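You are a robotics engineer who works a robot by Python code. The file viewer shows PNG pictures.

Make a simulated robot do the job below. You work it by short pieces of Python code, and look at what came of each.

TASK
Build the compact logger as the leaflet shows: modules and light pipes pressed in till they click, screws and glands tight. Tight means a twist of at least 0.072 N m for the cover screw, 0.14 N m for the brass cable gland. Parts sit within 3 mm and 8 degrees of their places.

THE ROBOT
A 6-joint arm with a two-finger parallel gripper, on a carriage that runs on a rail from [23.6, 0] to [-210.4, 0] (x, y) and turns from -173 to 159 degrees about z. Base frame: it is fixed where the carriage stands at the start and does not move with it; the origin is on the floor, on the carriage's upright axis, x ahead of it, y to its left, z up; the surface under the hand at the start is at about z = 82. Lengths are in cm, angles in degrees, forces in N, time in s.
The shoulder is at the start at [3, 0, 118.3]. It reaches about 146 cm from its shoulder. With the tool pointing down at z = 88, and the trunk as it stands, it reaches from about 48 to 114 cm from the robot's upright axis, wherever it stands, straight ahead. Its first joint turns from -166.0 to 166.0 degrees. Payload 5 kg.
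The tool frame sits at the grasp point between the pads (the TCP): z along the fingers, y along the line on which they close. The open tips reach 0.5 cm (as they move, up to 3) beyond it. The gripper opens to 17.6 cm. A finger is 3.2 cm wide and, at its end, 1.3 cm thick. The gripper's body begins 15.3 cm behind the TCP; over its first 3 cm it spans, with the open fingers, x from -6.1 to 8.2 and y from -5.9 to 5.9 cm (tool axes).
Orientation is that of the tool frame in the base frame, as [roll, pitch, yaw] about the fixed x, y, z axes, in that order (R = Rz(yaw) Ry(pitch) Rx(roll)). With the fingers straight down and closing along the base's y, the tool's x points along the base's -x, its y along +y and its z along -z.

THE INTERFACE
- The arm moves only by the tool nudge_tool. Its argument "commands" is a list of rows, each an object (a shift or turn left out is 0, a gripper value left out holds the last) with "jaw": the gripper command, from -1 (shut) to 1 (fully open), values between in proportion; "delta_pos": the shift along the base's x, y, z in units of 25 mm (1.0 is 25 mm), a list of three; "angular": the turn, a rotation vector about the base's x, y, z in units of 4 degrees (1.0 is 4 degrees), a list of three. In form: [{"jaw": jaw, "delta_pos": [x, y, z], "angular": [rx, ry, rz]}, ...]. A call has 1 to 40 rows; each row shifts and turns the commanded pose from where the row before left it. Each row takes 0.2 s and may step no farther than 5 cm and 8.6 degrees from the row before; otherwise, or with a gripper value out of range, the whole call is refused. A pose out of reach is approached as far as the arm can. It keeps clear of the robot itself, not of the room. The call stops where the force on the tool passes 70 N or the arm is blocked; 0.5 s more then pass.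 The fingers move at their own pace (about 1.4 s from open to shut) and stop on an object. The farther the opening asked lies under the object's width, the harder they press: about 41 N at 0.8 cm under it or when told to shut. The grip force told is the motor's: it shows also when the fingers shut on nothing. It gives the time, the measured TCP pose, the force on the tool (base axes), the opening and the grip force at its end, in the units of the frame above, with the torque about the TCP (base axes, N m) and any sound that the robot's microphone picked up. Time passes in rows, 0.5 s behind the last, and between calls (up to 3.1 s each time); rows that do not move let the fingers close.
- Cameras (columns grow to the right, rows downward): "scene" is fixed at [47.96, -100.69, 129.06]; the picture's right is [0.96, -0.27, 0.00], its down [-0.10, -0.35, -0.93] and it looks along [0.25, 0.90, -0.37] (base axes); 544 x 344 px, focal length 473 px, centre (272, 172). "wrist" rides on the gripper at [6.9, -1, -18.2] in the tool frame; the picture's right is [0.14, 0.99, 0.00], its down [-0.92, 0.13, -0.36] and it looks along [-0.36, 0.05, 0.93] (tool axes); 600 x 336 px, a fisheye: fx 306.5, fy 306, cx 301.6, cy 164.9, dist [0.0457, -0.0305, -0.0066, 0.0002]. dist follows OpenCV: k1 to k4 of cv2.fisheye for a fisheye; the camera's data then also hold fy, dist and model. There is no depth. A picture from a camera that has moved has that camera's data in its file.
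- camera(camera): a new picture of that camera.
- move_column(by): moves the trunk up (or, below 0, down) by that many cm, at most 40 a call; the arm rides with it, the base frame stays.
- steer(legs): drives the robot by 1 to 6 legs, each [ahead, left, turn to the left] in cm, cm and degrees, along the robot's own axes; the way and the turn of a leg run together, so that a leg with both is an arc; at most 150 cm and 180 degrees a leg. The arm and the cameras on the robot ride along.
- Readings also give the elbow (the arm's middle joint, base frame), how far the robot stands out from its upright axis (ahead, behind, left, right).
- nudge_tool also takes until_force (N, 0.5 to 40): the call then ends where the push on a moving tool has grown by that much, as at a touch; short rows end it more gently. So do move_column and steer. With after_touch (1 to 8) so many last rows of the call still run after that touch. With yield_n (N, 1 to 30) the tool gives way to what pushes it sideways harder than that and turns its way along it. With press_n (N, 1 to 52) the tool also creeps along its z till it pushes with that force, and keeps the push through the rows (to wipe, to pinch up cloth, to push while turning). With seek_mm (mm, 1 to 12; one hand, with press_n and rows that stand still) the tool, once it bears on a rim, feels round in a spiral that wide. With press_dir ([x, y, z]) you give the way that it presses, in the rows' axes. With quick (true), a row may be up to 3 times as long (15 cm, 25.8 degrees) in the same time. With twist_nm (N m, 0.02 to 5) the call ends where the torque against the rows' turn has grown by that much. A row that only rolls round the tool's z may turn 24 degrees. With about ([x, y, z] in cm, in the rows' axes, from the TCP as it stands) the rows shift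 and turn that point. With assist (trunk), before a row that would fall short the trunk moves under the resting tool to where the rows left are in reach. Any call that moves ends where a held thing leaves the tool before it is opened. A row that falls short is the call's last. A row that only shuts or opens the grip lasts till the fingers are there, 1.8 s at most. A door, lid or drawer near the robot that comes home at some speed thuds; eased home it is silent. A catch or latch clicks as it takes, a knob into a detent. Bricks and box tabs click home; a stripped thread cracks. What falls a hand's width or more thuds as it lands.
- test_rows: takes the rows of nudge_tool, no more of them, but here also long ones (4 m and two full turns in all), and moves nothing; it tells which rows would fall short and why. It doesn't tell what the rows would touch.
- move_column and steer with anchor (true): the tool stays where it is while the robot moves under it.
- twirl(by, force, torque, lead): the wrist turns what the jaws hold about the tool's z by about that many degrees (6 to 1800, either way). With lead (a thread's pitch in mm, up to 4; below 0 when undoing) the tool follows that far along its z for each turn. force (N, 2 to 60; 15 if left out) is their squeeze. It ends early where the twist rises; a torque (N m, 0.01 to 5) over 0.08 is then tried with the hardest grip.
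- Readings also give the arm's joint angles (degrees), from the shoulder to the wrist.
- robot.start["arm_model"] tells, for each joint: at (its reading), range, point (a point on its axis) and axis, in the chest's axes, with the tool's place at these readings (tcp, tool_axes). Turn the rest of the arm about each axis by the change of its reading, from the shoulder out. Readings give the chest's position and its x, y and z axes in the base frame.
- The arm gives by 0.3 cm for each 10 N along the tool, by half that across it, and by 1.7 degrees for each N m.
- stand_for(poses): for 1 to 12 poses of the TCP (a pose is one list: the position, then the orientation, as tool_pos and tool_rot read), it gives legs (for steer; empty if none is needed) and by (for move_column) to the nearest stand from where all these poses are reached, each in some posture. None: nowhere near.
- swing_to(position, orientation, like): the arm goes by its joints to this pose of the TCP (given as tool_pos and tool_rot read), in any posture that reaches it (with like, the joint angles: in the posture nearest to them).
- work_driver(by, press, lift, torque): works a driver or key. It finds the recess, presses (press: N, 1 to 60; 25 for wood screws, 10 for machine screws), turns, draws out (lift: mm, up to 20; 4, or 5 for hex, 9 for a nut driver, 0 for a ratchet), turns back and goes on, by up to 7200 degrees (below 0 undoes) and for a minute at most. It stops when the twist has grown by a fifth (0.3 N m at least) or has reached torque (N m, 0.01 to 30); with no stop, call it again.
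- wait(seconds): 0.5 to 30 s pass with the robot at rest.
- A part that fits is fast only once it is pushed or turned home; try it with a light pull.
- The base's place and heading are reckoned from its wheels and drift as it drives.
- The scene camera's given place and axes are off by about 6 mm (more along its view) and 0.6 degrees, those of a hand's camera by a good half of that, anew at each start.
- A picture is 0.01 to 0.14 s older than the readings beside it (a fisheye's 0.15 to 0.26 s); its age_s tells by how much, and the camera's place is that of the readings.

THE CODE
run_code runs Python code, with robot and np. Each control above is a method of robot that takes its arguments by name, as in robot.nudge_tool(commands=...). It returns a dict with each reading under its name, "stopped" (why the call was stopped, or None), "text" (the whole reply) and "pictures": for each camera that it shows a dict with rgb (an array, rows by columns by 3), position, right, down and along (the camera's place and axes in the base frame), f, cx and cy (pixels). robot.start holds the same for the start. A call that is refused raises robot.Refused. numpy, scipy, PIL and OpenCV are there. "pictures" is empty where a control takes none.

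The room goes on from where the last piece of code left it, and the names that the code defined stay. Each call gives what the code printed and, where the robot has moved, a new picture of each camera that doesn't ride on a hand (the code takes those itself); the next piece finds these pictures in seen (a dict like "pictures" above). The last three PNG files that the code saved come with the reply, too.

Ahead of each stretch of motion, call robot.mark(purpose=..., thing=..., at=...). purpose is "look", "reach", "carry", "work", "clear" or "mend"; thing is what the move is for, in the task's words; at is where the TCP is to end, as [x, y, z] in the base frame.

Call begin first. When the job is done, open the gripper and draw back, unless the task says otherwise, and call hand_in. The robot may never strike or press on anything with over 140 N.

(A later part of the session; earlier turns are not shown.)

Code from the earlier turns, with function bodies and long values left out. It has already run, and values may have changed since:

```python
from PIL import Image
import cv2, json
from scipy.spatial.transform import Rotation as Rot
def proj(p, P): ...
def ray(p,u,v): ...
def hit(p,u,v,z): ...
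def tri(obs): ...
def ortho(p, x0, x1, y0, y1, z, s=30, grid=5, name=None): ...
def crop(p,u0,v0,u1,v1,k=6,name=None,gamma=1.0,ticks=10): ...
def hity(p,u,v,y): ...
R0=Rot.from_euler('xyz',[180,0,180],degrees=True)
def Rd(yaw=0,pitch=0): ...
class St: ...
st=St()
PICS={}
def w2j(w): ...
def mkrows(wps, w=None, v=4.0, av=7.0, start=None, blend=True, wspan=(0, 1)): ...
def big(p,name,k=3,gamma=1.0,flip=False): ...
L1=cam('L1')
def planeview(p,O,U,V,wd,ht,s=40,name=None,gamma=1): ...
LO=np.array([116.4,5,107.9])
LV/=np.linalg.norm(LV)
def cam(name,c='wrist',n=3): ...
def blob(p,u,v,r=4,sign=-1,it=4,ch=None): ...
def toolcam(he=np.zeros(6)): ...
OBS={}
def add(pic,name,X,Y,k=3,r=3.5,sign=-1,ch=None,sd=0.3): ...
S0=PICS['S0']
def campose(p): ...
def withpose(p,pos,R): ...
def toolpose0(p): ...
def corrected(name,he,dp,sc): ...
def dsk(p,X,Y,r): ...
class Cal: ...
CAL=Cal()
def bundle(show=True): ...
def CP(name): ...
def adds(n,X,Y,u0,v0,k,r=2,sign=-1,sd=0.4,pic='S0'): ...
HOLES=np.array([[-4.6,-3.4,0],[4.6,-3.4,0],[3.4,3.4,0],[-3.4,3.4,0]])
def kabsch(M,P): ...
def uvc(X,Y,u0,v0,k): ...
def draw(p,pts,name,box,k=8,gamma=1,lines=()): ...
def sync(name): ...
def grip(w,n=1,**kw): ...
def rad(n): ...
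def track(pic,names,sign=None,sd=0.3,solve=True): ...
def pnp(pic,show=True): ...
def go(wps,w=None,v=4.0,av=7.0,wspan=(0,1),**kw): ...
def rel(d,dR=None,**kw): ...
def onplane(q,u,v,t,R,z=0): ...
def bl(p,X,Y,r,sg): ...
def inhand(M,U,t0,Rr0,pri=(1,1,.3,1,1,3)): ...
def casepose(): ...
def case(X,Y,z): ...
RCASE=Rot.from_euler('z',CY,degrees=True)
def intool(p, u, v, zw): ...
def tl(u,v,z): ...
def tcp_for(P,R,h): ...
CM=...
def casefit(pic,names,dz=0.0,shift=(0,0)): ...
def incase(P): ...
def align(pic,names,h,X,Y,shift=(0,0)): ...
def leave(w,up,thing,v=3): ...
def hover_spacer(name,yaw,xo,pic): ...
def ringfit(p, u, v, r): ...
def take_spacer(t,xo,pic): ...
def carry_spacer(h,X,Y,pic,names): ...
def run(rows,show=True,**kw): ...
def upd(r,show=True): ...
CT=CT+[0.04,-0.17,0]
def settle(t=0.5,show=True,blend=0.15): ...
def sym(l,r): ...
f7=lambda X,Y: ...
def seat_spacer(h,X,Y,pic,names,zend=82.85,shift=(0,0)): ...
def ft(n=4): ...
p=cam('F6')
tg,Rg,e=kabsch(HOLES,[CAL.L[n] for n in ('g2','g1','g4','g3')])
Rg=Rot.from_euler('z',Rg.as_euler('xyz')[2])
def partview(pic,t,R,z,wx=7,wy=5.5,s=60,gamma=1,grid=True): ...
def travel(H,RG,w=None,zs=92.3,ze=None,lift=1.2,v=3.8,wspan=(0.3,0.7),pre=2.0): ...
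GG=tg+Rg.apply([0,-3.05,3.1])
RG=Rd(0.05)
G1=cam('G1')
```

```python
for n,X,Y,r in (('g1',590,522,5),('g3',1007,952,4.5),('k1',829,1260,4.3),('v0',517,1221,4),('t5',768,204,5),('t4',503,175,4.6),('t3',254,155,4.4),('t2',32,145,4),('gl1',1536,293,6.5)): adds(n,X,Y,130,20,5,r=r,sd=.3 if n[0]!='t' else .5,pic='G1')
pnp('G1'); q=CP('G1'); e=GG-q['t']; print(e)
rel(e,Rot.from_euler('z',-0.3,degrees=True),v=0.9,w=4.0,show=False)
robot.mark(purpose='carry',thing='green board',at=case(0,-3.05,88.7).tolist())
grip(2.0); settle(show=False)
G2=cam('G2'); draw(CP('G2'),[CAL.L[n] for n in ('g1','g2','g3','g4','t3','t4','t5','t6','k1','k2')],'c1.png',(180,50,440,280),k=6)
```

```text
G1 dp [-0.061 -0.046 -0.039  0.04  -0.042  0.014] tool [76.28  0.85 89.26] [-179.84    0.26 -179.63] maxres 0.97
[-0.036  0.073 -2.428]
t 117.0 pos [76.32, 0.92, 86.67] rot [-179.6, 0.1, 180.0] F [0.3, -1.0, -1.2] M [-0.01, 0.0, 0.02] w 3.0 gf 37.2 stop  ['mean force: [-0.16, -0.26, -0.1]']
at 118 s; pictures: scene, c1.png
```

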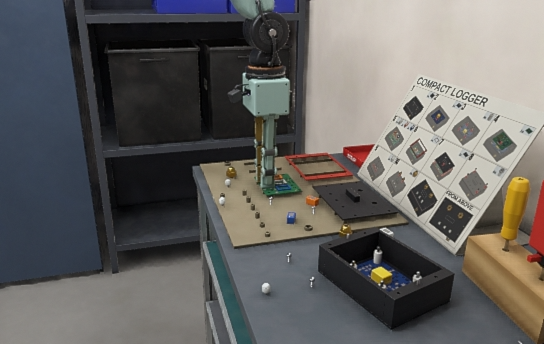

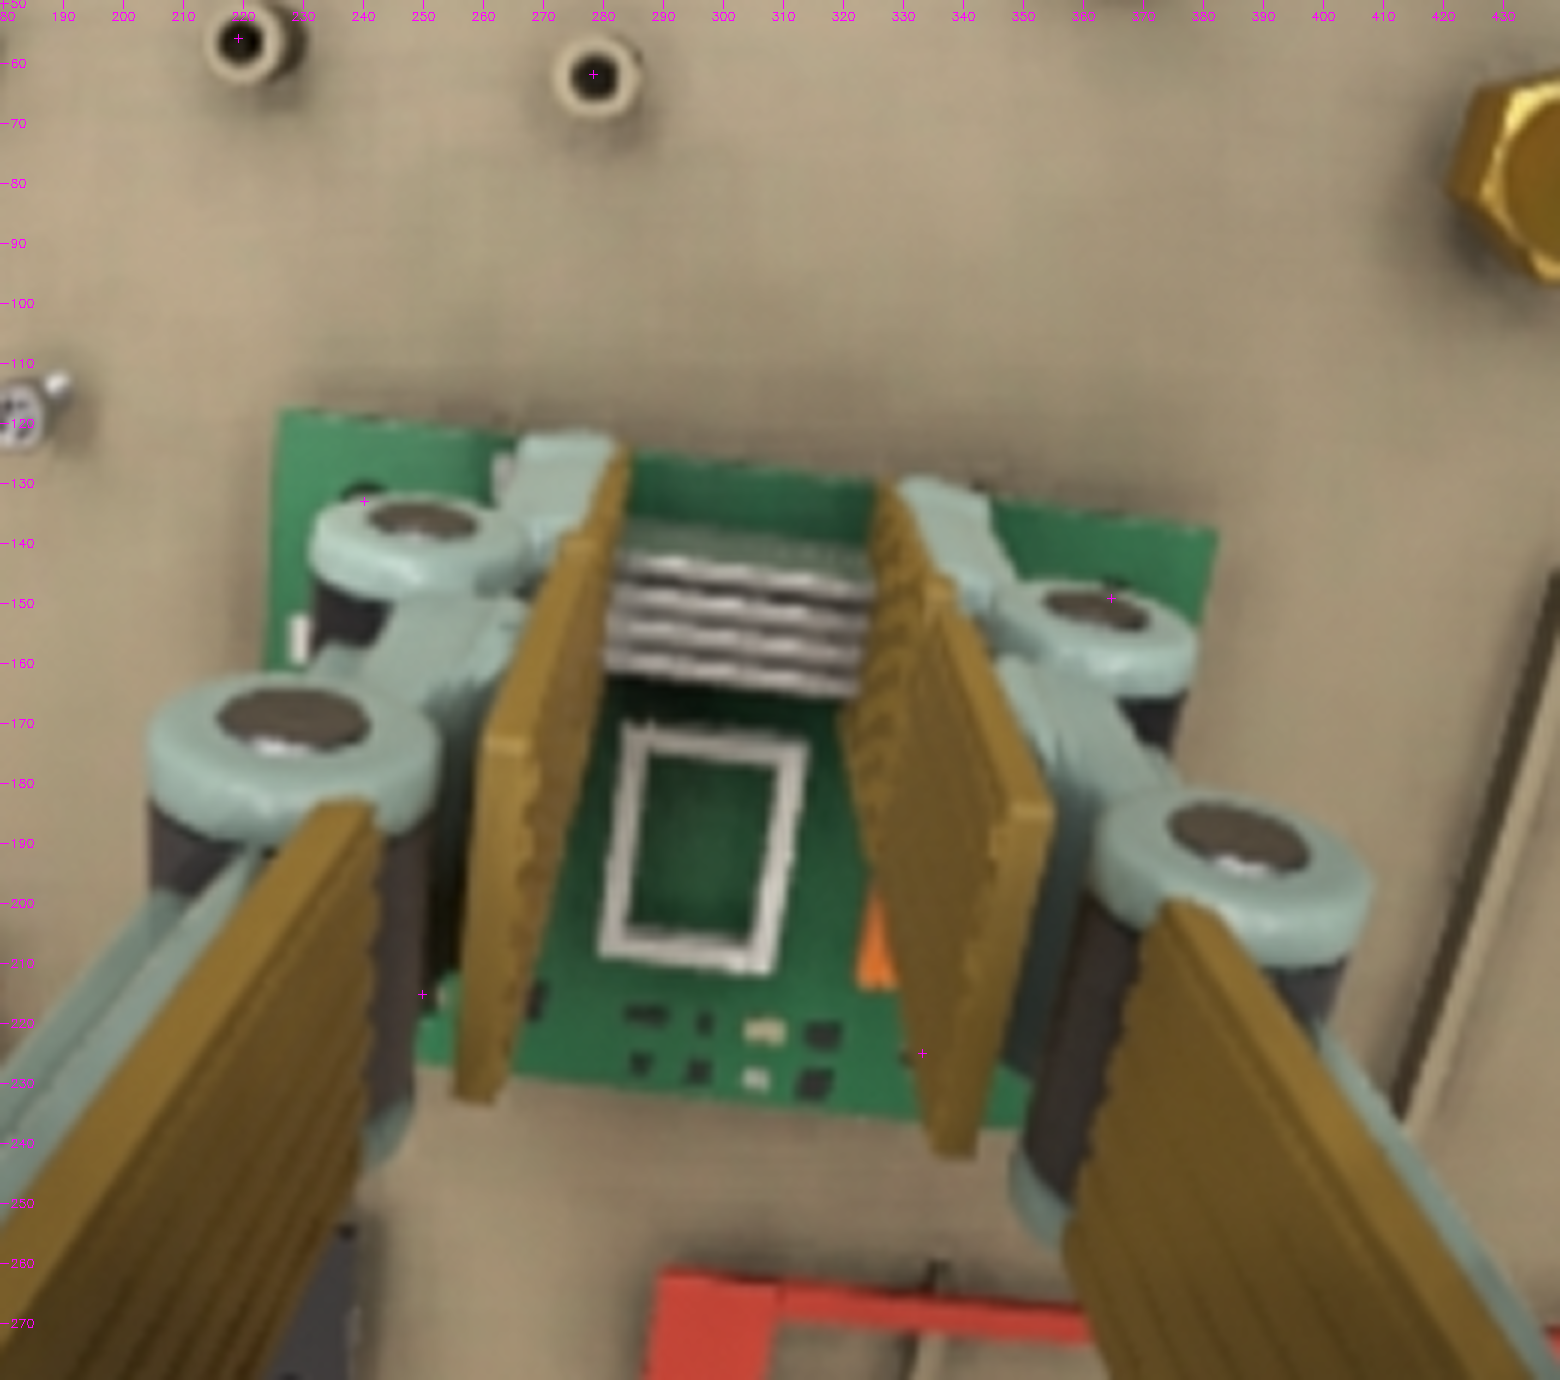

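```python
q1=CP('G1')
f5=lambda X,Y:uvc(X,Y,130,20,5); f6=lambda X,Y:uvc(X,Y,180,50,6)
prs=[((885,931),(764,1031),1,4.5),((880,969),(756,1078),1,3.3),((931,936),(822,1036),-1,4.2),((924,974),(814,1084),-1,4.2),((791,957),(640,1063),-1,3),((834,964),(697,1072),-1,3.3)]
GM=[onplane(q1,*blob(G1,*f5(*a),r,s),tg,Rg) for a,b,s,r in prs]+[onplane(q1,*f5(525,449),tg,Rg),onplane(q1,*f5(1234,549),tg,Rg)]
def gfeat(p): return [blob(p,*f6(*b),r,s) for a,b,s,r in prs]+[f6(279,407),f6(1219,529)]
print(np.round(GM,2))
thg,Rhg=inhand(GM,gfeat(G2),np.array([-3.05,0,3.0]),R0.inv()*Rot.from_euler('z',-90,degrees=True),pri=(1,1,.2,.4,.4,3)); print(thg)
RT=RCASE*Rhg.inv(); print(RT.as_euler('xyz',degrees=True))
RT=Rd(RT.as_euler('xyz',degrees=True)[2]-180)
T=case(0,0,89.2)-RT.apply(thg); print(T)
c0=st.cmd.copy()
wps=[(c0+[0,0,4],st.cR),(c0+[1,-5,7],Rd(-15)),([82,-23,94],Rd(-90)),([T[0]-.5,T[1]+3,94],Rd(-158)),(T+[0,0,1.2],RT),(T,RT)]
print(robot.test_rows(commands=mkrows(wps,start=(st.cmd,st.cR)))['text'])
go(wps,av=7.5); settle()
G3=cam('G3'); draw(CP('G3'),[case(*CM[n]) for n in CM],'c1.png',(150,50,470,300),k=5,gamma=.7)
```

```text
[[-1.19  3.27  0.  ]
 [-1.21  4.04  0.  ]
 [-2.02  3.23  0.  ]
 [-2.02  4.02  0.  ]
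 [ 0.39  4.01  0.  ]
 [-0.41  4.05  0.  ]
 [ 5.74 -4.46  0.  ]
 [-5.77 -4.49  0.  ]]
inhand [ 0.006  0.03   0.039 -0.001 -0.077 -0.272] res 0.4982033165420603
[-3.044  0.03   3.039]
[-179.999   -0.077   15.297]
[ 87.587 -41.521  92.239]
every row is in reach
t 123.2 pos [87.7, -41.31, 92.2] rot [179.8, 0.0, 15.8] F [-0.2, 0.6, 0.1] M [-0.05, -0.07, 0.02] w 3.0 gf 36.3 stop  []
t 123.7 pos [87.71, -41.33, 92.21] rot [179.9, -0.1, 15.8] F [0.6, -0.7, -0.3] M [0.04, 0.0, 0.02] w 3.0 gf 36.5 stop  ['mean force: [-0.18, 0.15, -0.8]']
at 124 s; pictures: scene, c1.png
```

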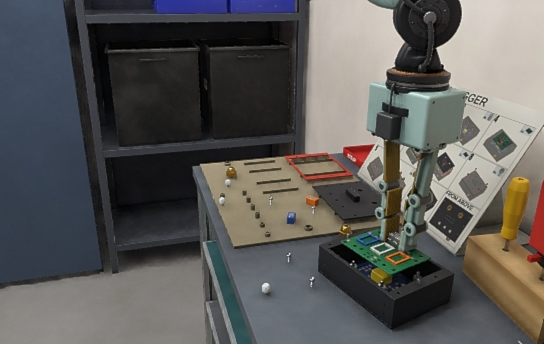

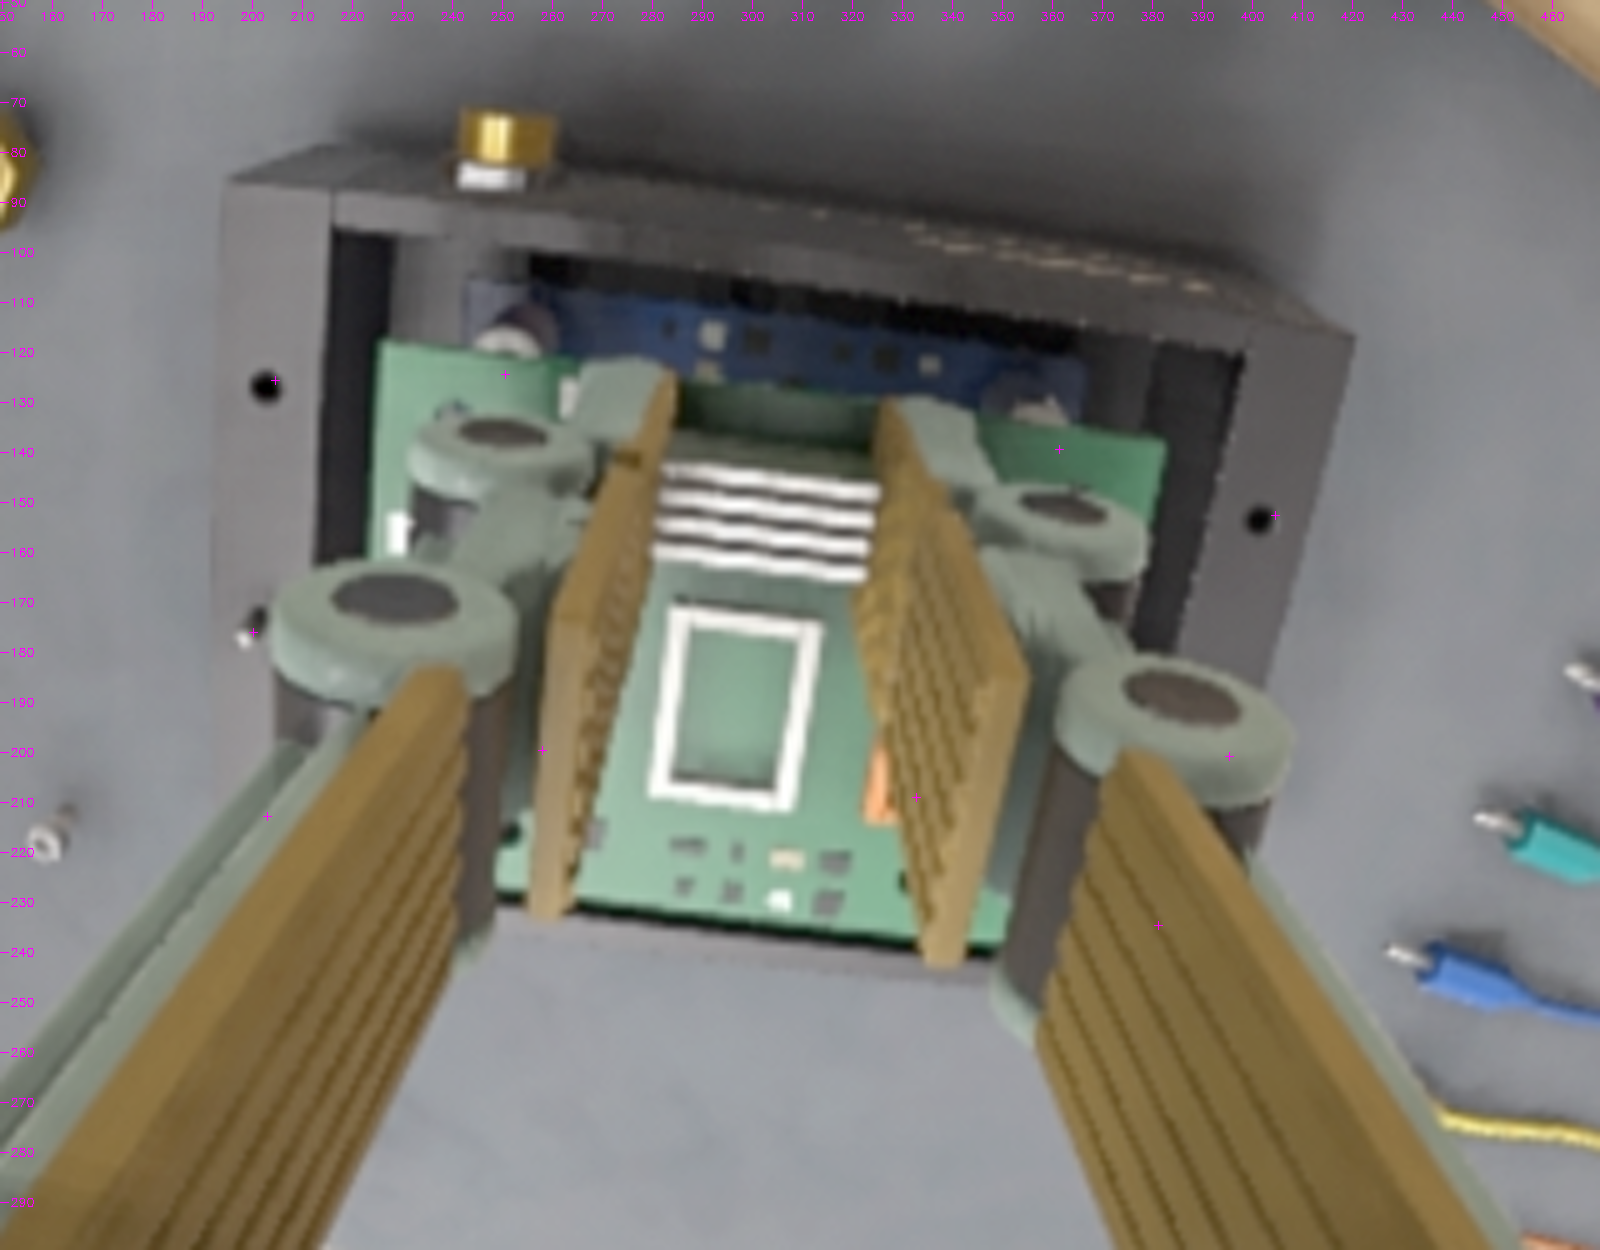

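```python
def boardfit(pic,names,th,Rh,shift=(0,0),dz=0):
    q=casefit(pic,names,shift=shift,dz=dz); c=incase(q['t']+q['Rt'].apply(th)); e=(RCASE.inv()*q['Rt']*Rh).as_euler('xyz',degrees=True); print('part at',c,'angles',e); return c,e
thg,Rhg=inhand(GM,gfeat(G3)[:6]+[uvc(381,340,150,50,5),uvc(1167,440,150,50,5)],np.array([-3.05,0,3.0]),R0.inv()*Rot.from_euler('z',-90,degrees=True),pri=(1,1,.2,.4,.4,3))
c,e=boardfit('G3',['h2','h4','d1'],thg,Rhg,shift=(-2.2,1))
def correct(c,e,th,z,v=1.0,gain=1.0,rot=True,**kw):
    dR=Rot.from_euler('z',-e[2]*gain if rot else 0,degrees=True); off=st.cR.apply(th)
    d=RCASE.apply([-c[0]*gain,-c[1]*gain,0])+off-dR.apply(off); dz=z-c[2]
    return go([(st.cmd+d+[0,0,dz*0.35],dR*st.cR),(st.cmd+d+[0,0,dz],dR*st.cR)],v=v,**kw)
correct(c,e,thg,86.95); settle(show=False)
G4=cam('G4'); c,e=boardfit('G4',['h2','h4','d1'],thg,Rhg,shift=(-2.2,1)); draw(CP('G4'),[case(*CM[n]) for n in CM],'c1.png',(170,70,440,260),k=6,gamma=.7)
```

```text
inhand [ 0.017  0.028  0.015  0.01   0.15  -0.353] res 0.4775721640363031
G3 dp [ 0.211 -0.14   0.1   -0.024 -0.014 -0.067] res {'h2': [-0.1, 0.0], 'h4': [0.2, 0.1], 'd1': [-0.1, -0.5]}
part at [ 0.082 -0.206 89.284] angles [-0.17   0.088  0.373]
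t 125.2 pos [87.48, -41.47, 90.04] rot [-179.9, 0.2, 15.1] F [-0.6, 0.2, -1.3] M [0.01, -0.02, 0.0] w 3.0 gf 36.6 stop  []
G4 dp [ 0.223 -0.186  0.058 -0.011 -0.007  0.018] res {'h2': [-0.1, 0.0], 'h4': [0.1, 0.0], 'd1': [-0.0, -0.2]}
part at [ 0.028 -0.071 87.082] angles [ 0.289 -0.191 -0.126]
at 126 s; pictures: scene, c1.png
```

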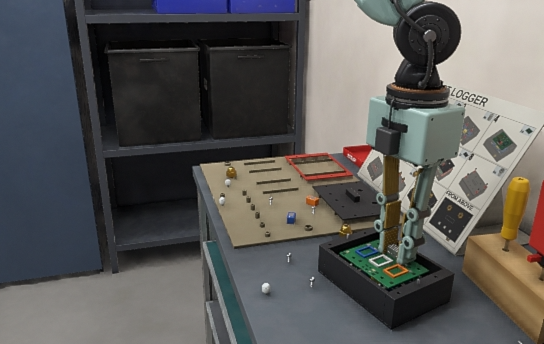

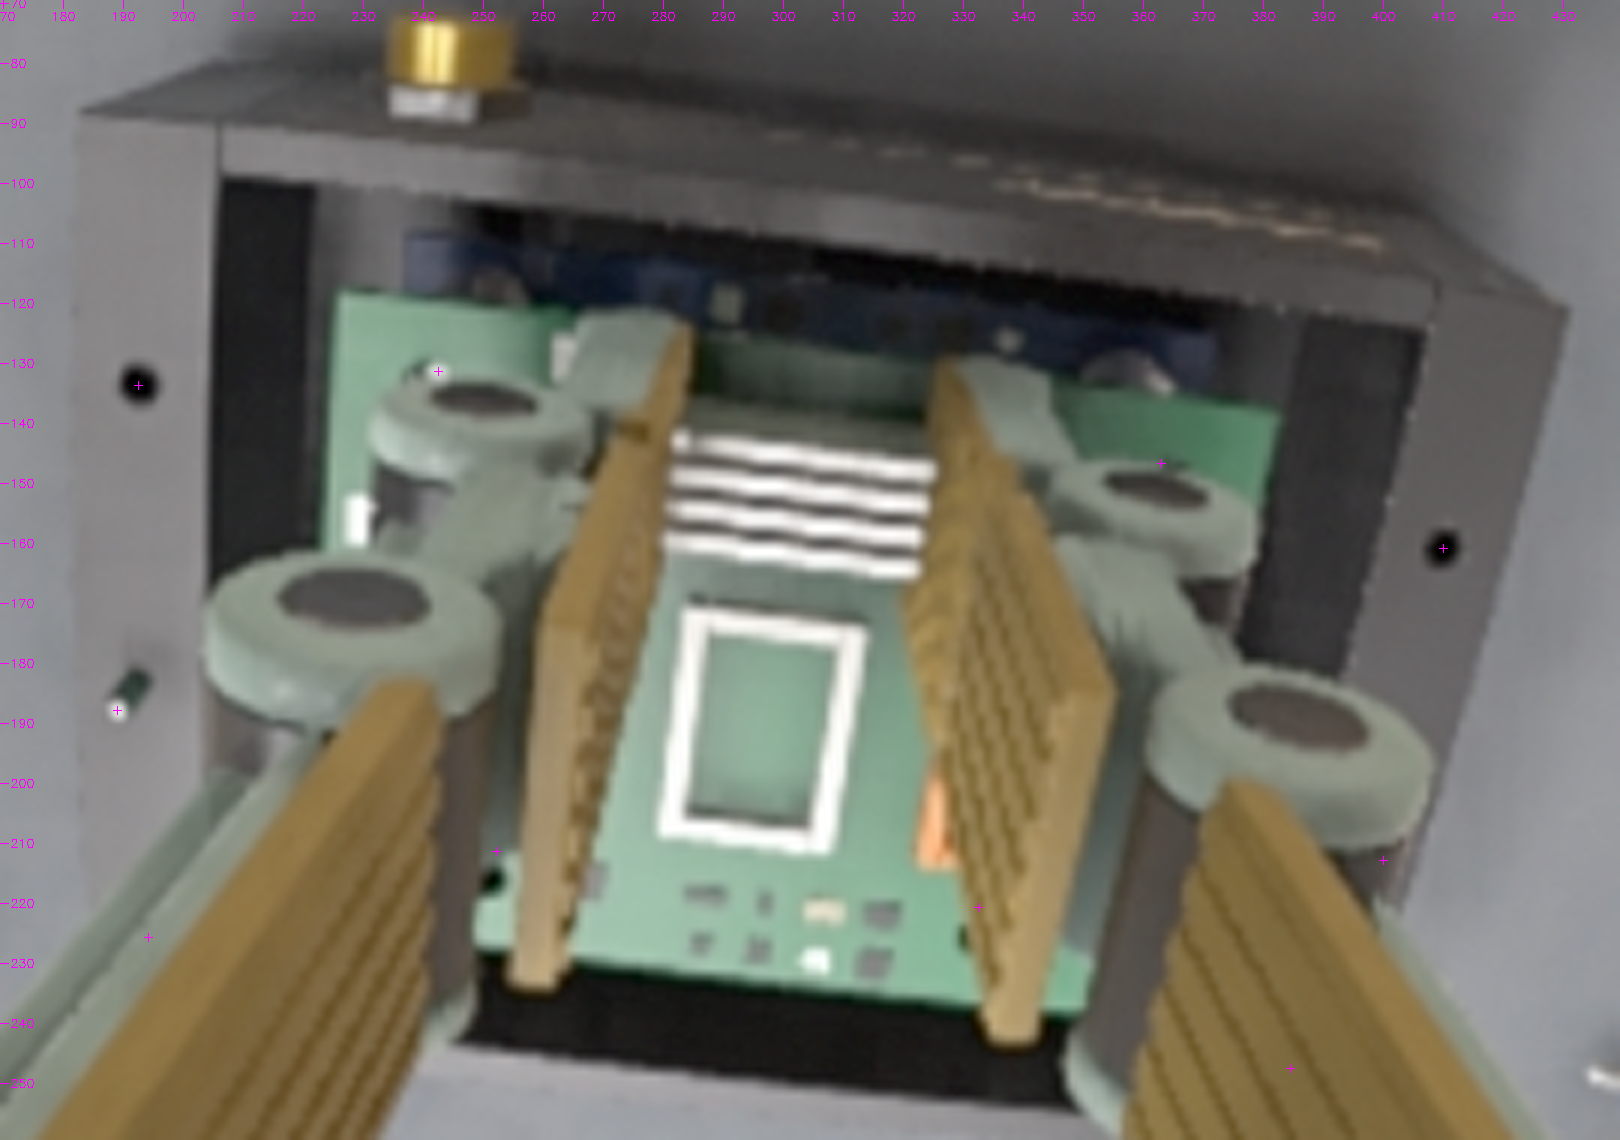

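```python
correct(c,e,thg,85.25,v=0.35,gain=0.3,rot=False,until_force=5); settle(show=True)
G5=cam('G5'); c,e=boardfit('G5',['h2','h4','d1'],thg,Rhg,shift=(-2.2,1)); draw(CP('G5'),[case(*CM[n]) for n in CM],'c1.png',(170,70,440,260),k=6,gamma=.7)
```

```text
t 127.8 pos [87.4, -41.59, 88.47] rot [-179.9, 0.2, 15.1] F [-1.2, 1.0, 0.3] M [0.02, -0.03, 0.03] w 3.0 gf 36.5 stop stopped in row 8: the force on the tool changed by as much as was aske []
t 128.3 pos [87.4, -41.6, 88.47] rot [-179.9, 0.2, 15.1] F [0.4, 3.1, 1.0] M [0.09, -0.04, 0.03] w 3.0 gf 36.5 stop  ['mean force: [0.05, 1.68, -0.04]']
G5 dp [ 0.244 -0.197  0.139 -0.016 -0.01  -0.025] res {'h2': [-0.1, 0.0], 'h4': [0.2, 0.0], 'd1': [0.1, -0.3]}
part at [-0.043 -0.051 85.646] angles [ 0.057 -0.267 -0.085]
at 128 s; pictures: scene, c1.png
```

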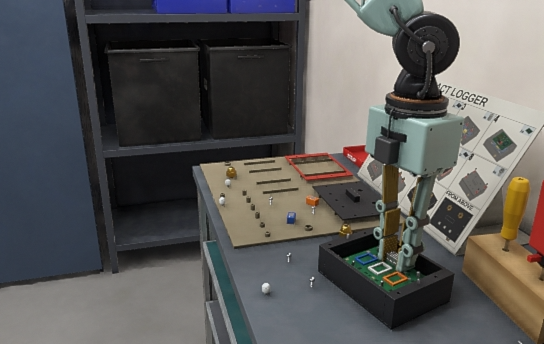

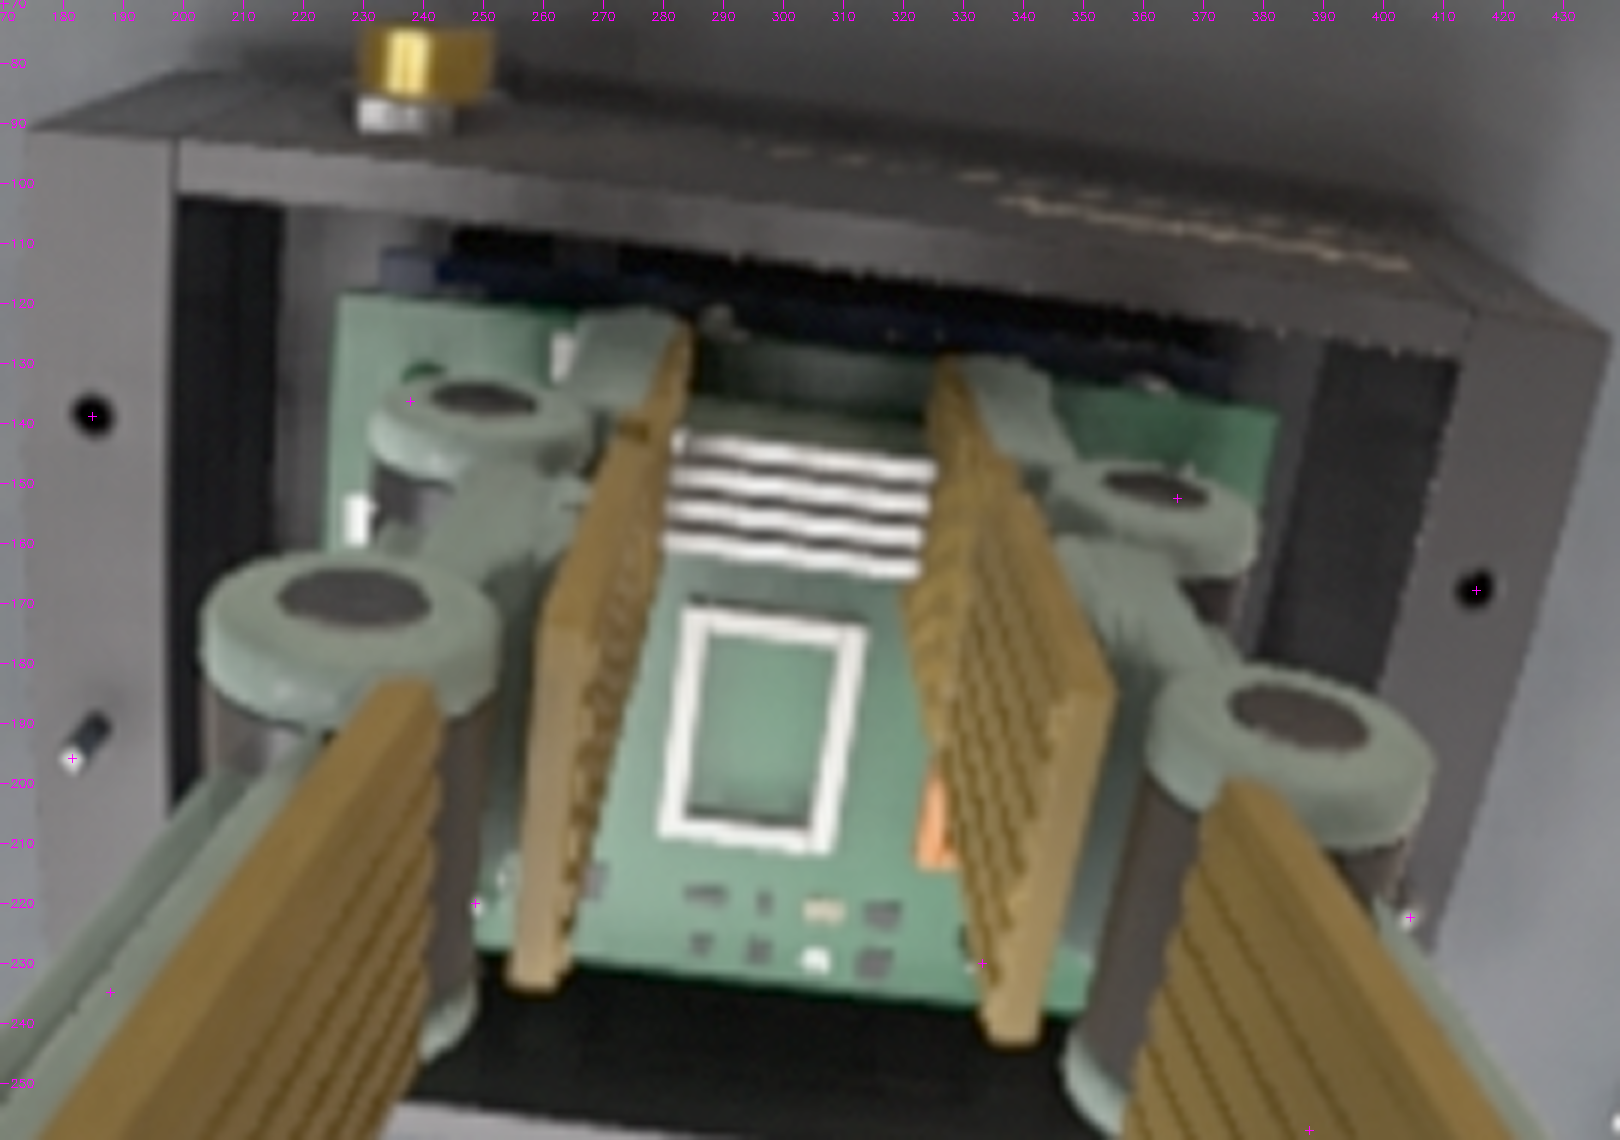

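```python
I3=Rot.identity()
def patch(pic,P,z,half=2.5,s=70,gamma=1):
    im=ortho(CP(pic),P[0]-half,P[0]+half,P[1]-half,P[1]+half,z,s=s,grid=1)
    if gamma!=1: im=(255*(im/255.)**gamma).astype(np.uint8)
    cv2.putText(im,'%s z=%g'%(pic,z),(60,im.shape[0]-8),0,.5,(0,255,0),1); return im
om=tri([(CP('M1'),941/3-.33,421/3-.33),(CP('A2'),750/3-.33,776/3-.33),(CP('C1'),1570/3-.33,509/3-.33),(CP('A5'),1531/3-.33,759/3-.33)]); print(om)
bm=tri([(CP('M1'),733/3-.33,253/3-.33),(CP('A2'),607/3-.33,597/3-.33),(CP('C1'),1509/3-.33,327/3-.33),(CP('A5'),1538/3-.33,555/3-.33)]); print(bm)
wm=CAL.L['wm']; print(wm)
Image.fromarray(np.vstack([np.hstack([patch(p_,wm,83.7) for p_ in ('C1','B6','F3','M1')]),np.hstack([patch(p_,om[0],83.95) for p_ in ('M1','A2','C1','A5')]),np.hstack([patch(p_,bm[0],83.95) for p_ in ('M1','A2','C1','A5')])])).save('c1.png')
planeview(L1,LO+[0,-2,0]+LV*10,[0,-1,0],LV,10,9,s=130,name='c2.png',gamma=0.9);
```

```text
(array([ 84.178, -10.465,  84.447]), [array([ 0.04, -0.05]), array([-0.13, -0.67]), array([-0.07,  0.61]), array([0.28, 0.1 ])])
(array([ 76.971, -17.158,  84.504]), [array([-0.42, -0.42]), array([0.36, 0.11]), array([-0.1 , -0.16]), array([-0.17,  0.55])])
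[ 93.56  -27.574  83.581]
at 128 s; pictures: c1.png, c2.png
```

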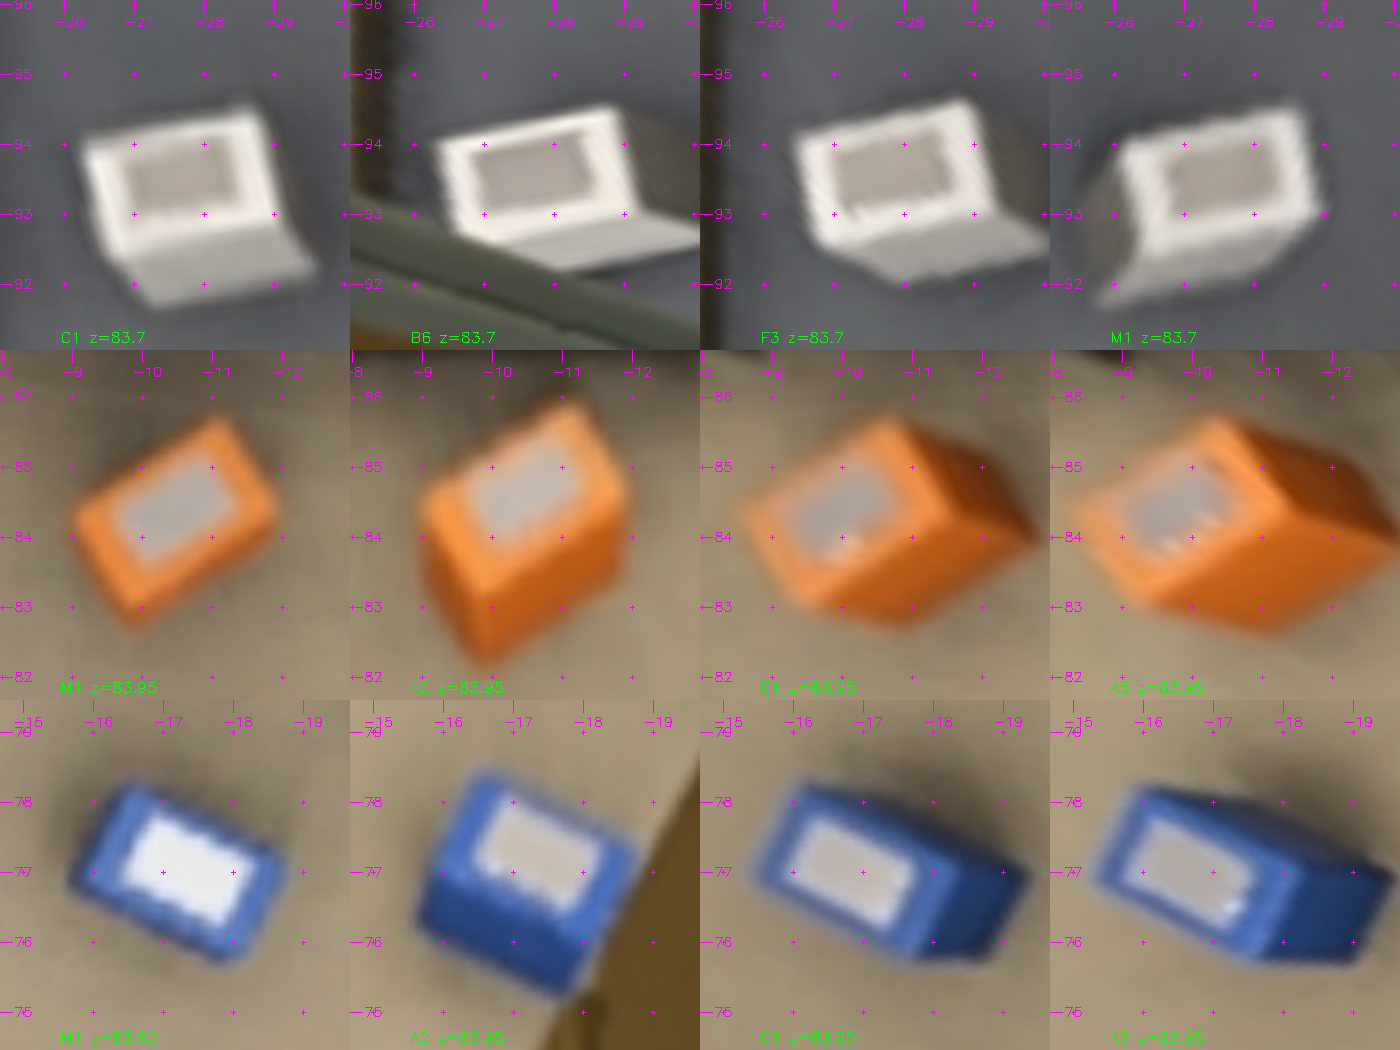

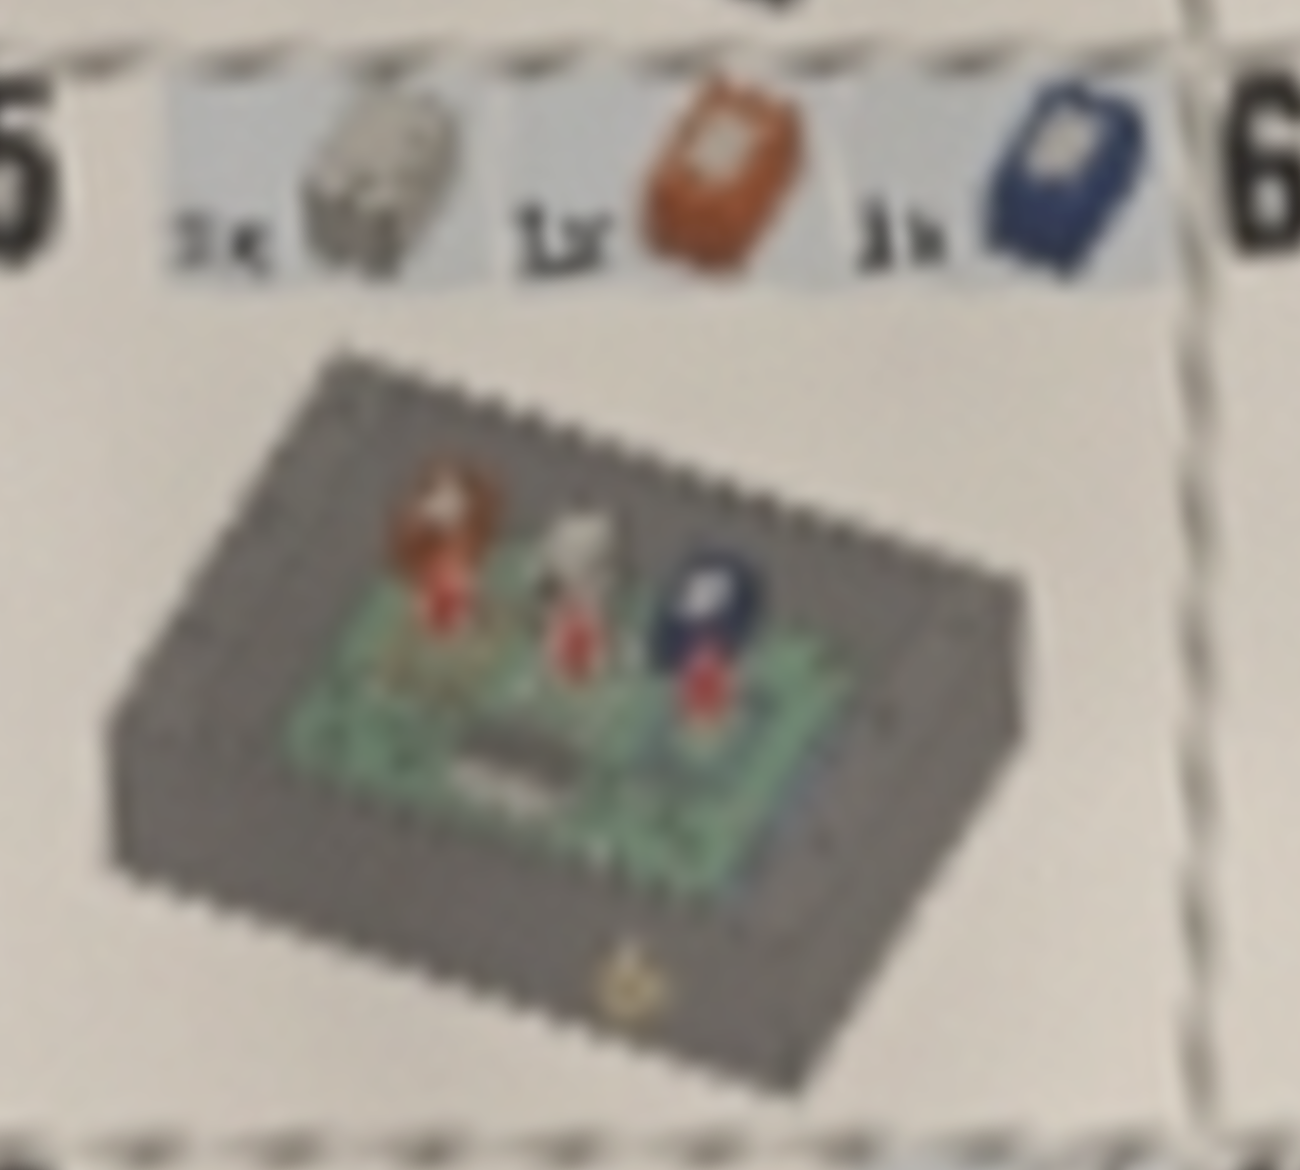

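```python
leave(3.8,5,'green board')
WM=np.array([93.45,-27.58,84.1]); RG=Rd(-78.5)
robot.mark(purpose='reach',thing='white module',at=[WM[0],WM[1],85.85])
c0=st.cmd.copy()
go([(np.r_[c0[:2],92.3],st.cR),([90,-36,93],Rd(-125)),([WM[0],WM[1]-1,91.5],Rd(-84)),([WM[0],WM[1],90],RG),([WM[0],WM[1],87.9],RG)],w=3.2,v=3,wspan=(.3,.7),show=False); settle()
H1=cam('H1'); big(H1,'c2.png',gamma=.8)
def toolview(pic,z,half=2.6,s=110,name='c1.png',rect=None,gamma=1):
    # plane at tool height z; picture: right = tool +y, up = tool +x
    tc=toolcam(CAL.he); tc['rgb']=PICS[pic]['rgb']
    im=np.ascontiguousarray(planeview(tc,[half,-half,z],[0,1,0],[-1,0,0],2*half,2*half,s=s,gamma=gamma))
    f=lambda x,y:(int(round((y+half)*s-.5)),int(round((half-x)*s-.5)))
    for x in np.arange(-int(half),int(half)+.1,.5):
        for y in np.arange(-int(half),int(half)+.1,.5): cv2.drawMarker(im,f(x,y),(255,0,255),cv2.MARKER_CROSS,11 if x==0 or y==0 else 4,1)
    if rect is not None:
        x,y,a,lx,ly=rect; R=Rot.from_euler('z',a,degrees=True); P=[R.apply([i*lx/2,j*ly/2,0])+[x,y,0] for i,j in ((1,1),(1,-1),(-1,-1),(-1,1),(1,1))]
        for A_,B_ in zip(P[:-1],P[1:]): cv2.line(im,f(*A_[:2]),f(*B_[:2]),(0,255,0),1)
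    cv2.putText(im,'%s z=%.2f'%(pic,z),(5,15),0,.5,(0,255,0),1)
    if name: Image.fromarray(im).save(name)
    return im
zt=CP('H1')['t'][2]-84.1; toolview('H1',zt,s=160);
```

```text
t 133.3 pos [93.27, -27.47, 88.22] rot [-179.7, 0.2, 101.5] F [-0.2, 0.8, -0.4] M [-0.02, 0.02, 0.0] w 3.36 gf 0.0 stop  ['mean force: [-0.28, -0.14, 0.12]']
at 133 s; pictures: scene, c2.png, c1.png
```

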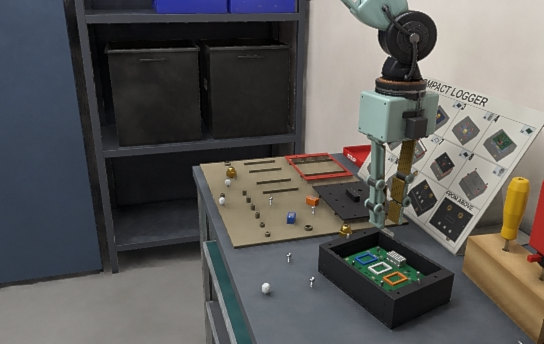

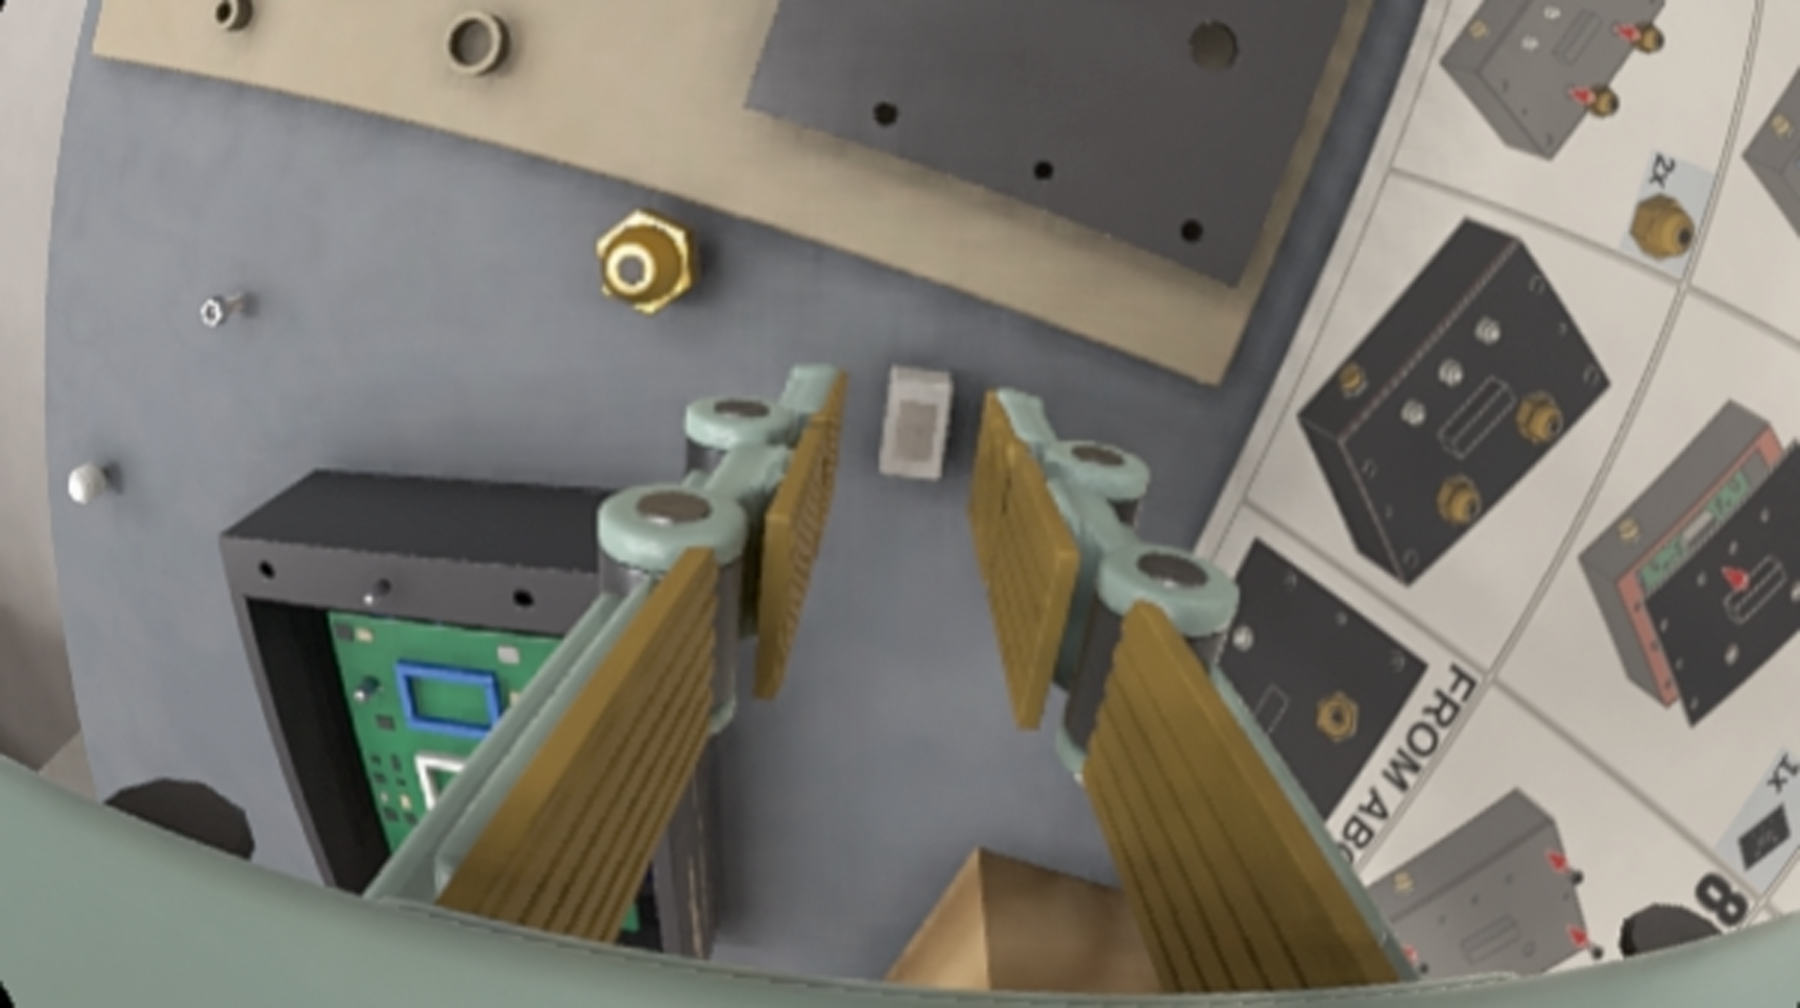

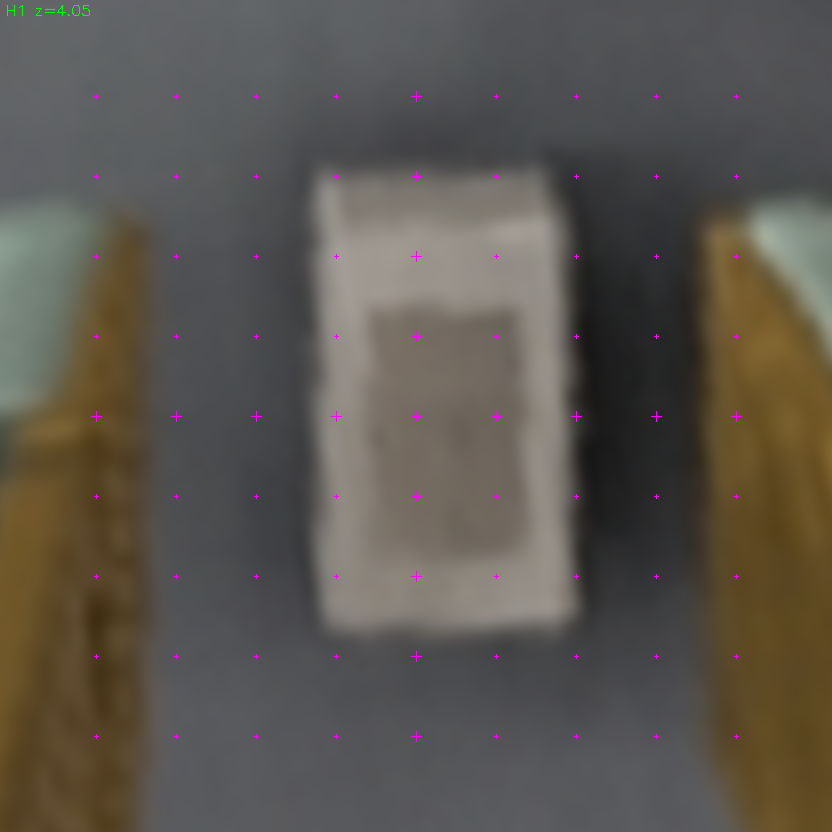

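```python
CT0=CT.copy()
for n,X,Y,r in (('v3',886,113,5.5),('v4',1043,170,4.6),('v5',1192,231,5),('h1',267,569,4),('h2',523,597,4.6),('t0',231,11,4)): add('H1',n,X,Y,r=r,sd=.3 if n[0]!='t' else .8)
OBS.pop(('H1','t0'))
add('H1','vg2',1213,44,sign=0,sd=.7)
u,v=proj(toolcam(CAL.he),[-0.1,0.19,4.05]); add('H1','wm',u,v,k=1,sign=0,sd=.4)
for pc,X,Y,r in (('H1',632,269,6),('A5',1239,694,5),('M1',565,503,4),('C1',1283,504,4)): add(pc,'gl2',X,Y,r=r,sd=.5)
adds('gl2',1481,773,130,20,5,r=5.3,pic='E3'); adds('gl2',1699,1080,130,20,5,r=4,pic='D3')
adds('wm',1533,1072,130,20,5,sign=0,sd=.5,pic='F3')
for pc,ns in (('A5',['h1','h3','h4']),('D3',['h1','h2','h3']),('E3',['h1','h4']),('F3',['h1','h2','h3']),('G3',['h2','h4']),('G5',['h2','h4'])):
    q=CP(pc)
    for n in ns:
        P=case(*CM[n]); u,v=proj(q,P); add(pc,n,u,v,k=1,r=.25*306/np.linalg.norm(P-q['position'])+1.8)
bundle(); print(casepose(),CT0)
for n in ('wm','gl1','gl2','v3','v4','v5','v0','v1','v2','k1','k2','k3','k4','k5','sp3'): print(n,CAL.L[n].round(2))
crop(S0,270,185,400,245,12,'c1.png');
```

```text
moved H1 t0 -2.5 -0.1
moved A5 h1 2.1 0.4
moved A5 h3 2.0 0.3
moved A5 h4 1.9 0.3
moved D3 h1 1.8 0.4
moved D3 h2 1.7 0.2
moved D3 h3 2.4 0.4
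he [-0.085 -0.215  0.028  0.036 -0.213  0.074] +- [0.046 0.033 0.278 0.072 0.107 0.058]
sc [ 0.253 -0.719 -0.029 -0.33  -0.491 -0.237]
xp 1.59 dw -0.01 zt {2.2: np.float64(2.69), 6.02: np.float64(2.78), 17.59: np.float64(0.31)}
W0 rms 0.16 [ 0.025  0.001  0.062 -0.081 -0.051  0.003] []
M1 rms 0.14 [-0.044 -0.101  0.015 -0.263  0.028  0.024] []
C1 rms 0.25 [ 0.083  0.21  -0.024  0.162  0.017 -0.049] []
B0 rms 0.08 [ 0.037 -0.015  0.122 -0.084  0.011  0.02 ] []
B1 rms 0.06 [-0.027 -0.001  0.014 -0.029 -0.01  -0.032] []
S0 rms 0.25  [('sp4', array([0.1, 0.9]))]
B2 rms 0.26 [ 0.02  -0.03   0.    -0.065  0.022  0.019] [('t3', array([-1.1,  0.2]))]
B4 rms 0.36 [-0.072 -0.041 -0.035 -0.112  0.058  0.048] [('wm', array([-1. , -0.2]))]
B5 rms 0.2 [-0.007 -0.07   0.055  0.081 -0.039  0.04 ] []
B6 rms 0.22 [-0.013 -0.001 -0.028 -0.035  0.027 -0.005] []
A1 rms 0.14 [-0.006  0.071  0.018 -0.013 -0.003  0.02 ] []
A2 rms 0.11 [ 0.005 -0.001 -0.079  0.037  0.084  0.051] []
S2 rms 0.13  []
G1 rms 0.13 [-0.046 -0.041 -0.027  0.012 -0.007 -0.003] []
H1 rms 0.09 [ 0.059  0.009 -0.017  0.014 -0.034 -0.053] []
A5 rms 0.07 [-0.007  0.071 -0.002  0.036  0.001  0.007] []
E3 rms 0.07 [-0.05   0.009  0.044 -0.001  0.012 -0.003] []
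D3 rms 0.06 [ 0.023  0.095 -0.004  0.029  0.002 -0.03 ] []
F3 rms 0.15 [-0.024  0.069 -0.018  0.036 -0.035  0.007] []
G3 rms 0.05 [ 0.043 -0.03  -0.01  -0.022 -0.016 -0.018] []
G5 rms 0.07 [ 0.069 -0.084  0.017 -0.019 -0.008  0.01 ] []
fing rms 0.5  []
sym rms nan  []
(array([ 84.583, -42.244,  87.495]), np.float64(105.54887979903515)) [ 84.659 -42.353  87.551]
wm [ 93.55 -27.63  83.52]
gl1 [69.68  9.98 85.66]
gl2 [ 85.64 -25.62  84.88]
v3 [ 90.2  -20.29  83.91]
v4 [ 94.19 -20.28  83.92]
v5 [ 98.18 -20.28  83.91]
v0 [90.19 -4.1  83.95]
v1 [94.17 -4.11 83.95]
v2 [98.17 -4.12 83.95]
k1 [90.18  2.17 83.86]
k2 [94.18  2.17 83.86]
k3 [98.18  2.15 83.84]
k4 [90.16 18.36 83.88]
k5 [94.15 18.35 83.88]
sp3 [63.47 12.12 84.89]
at 133 s; pictures: c1.png
```

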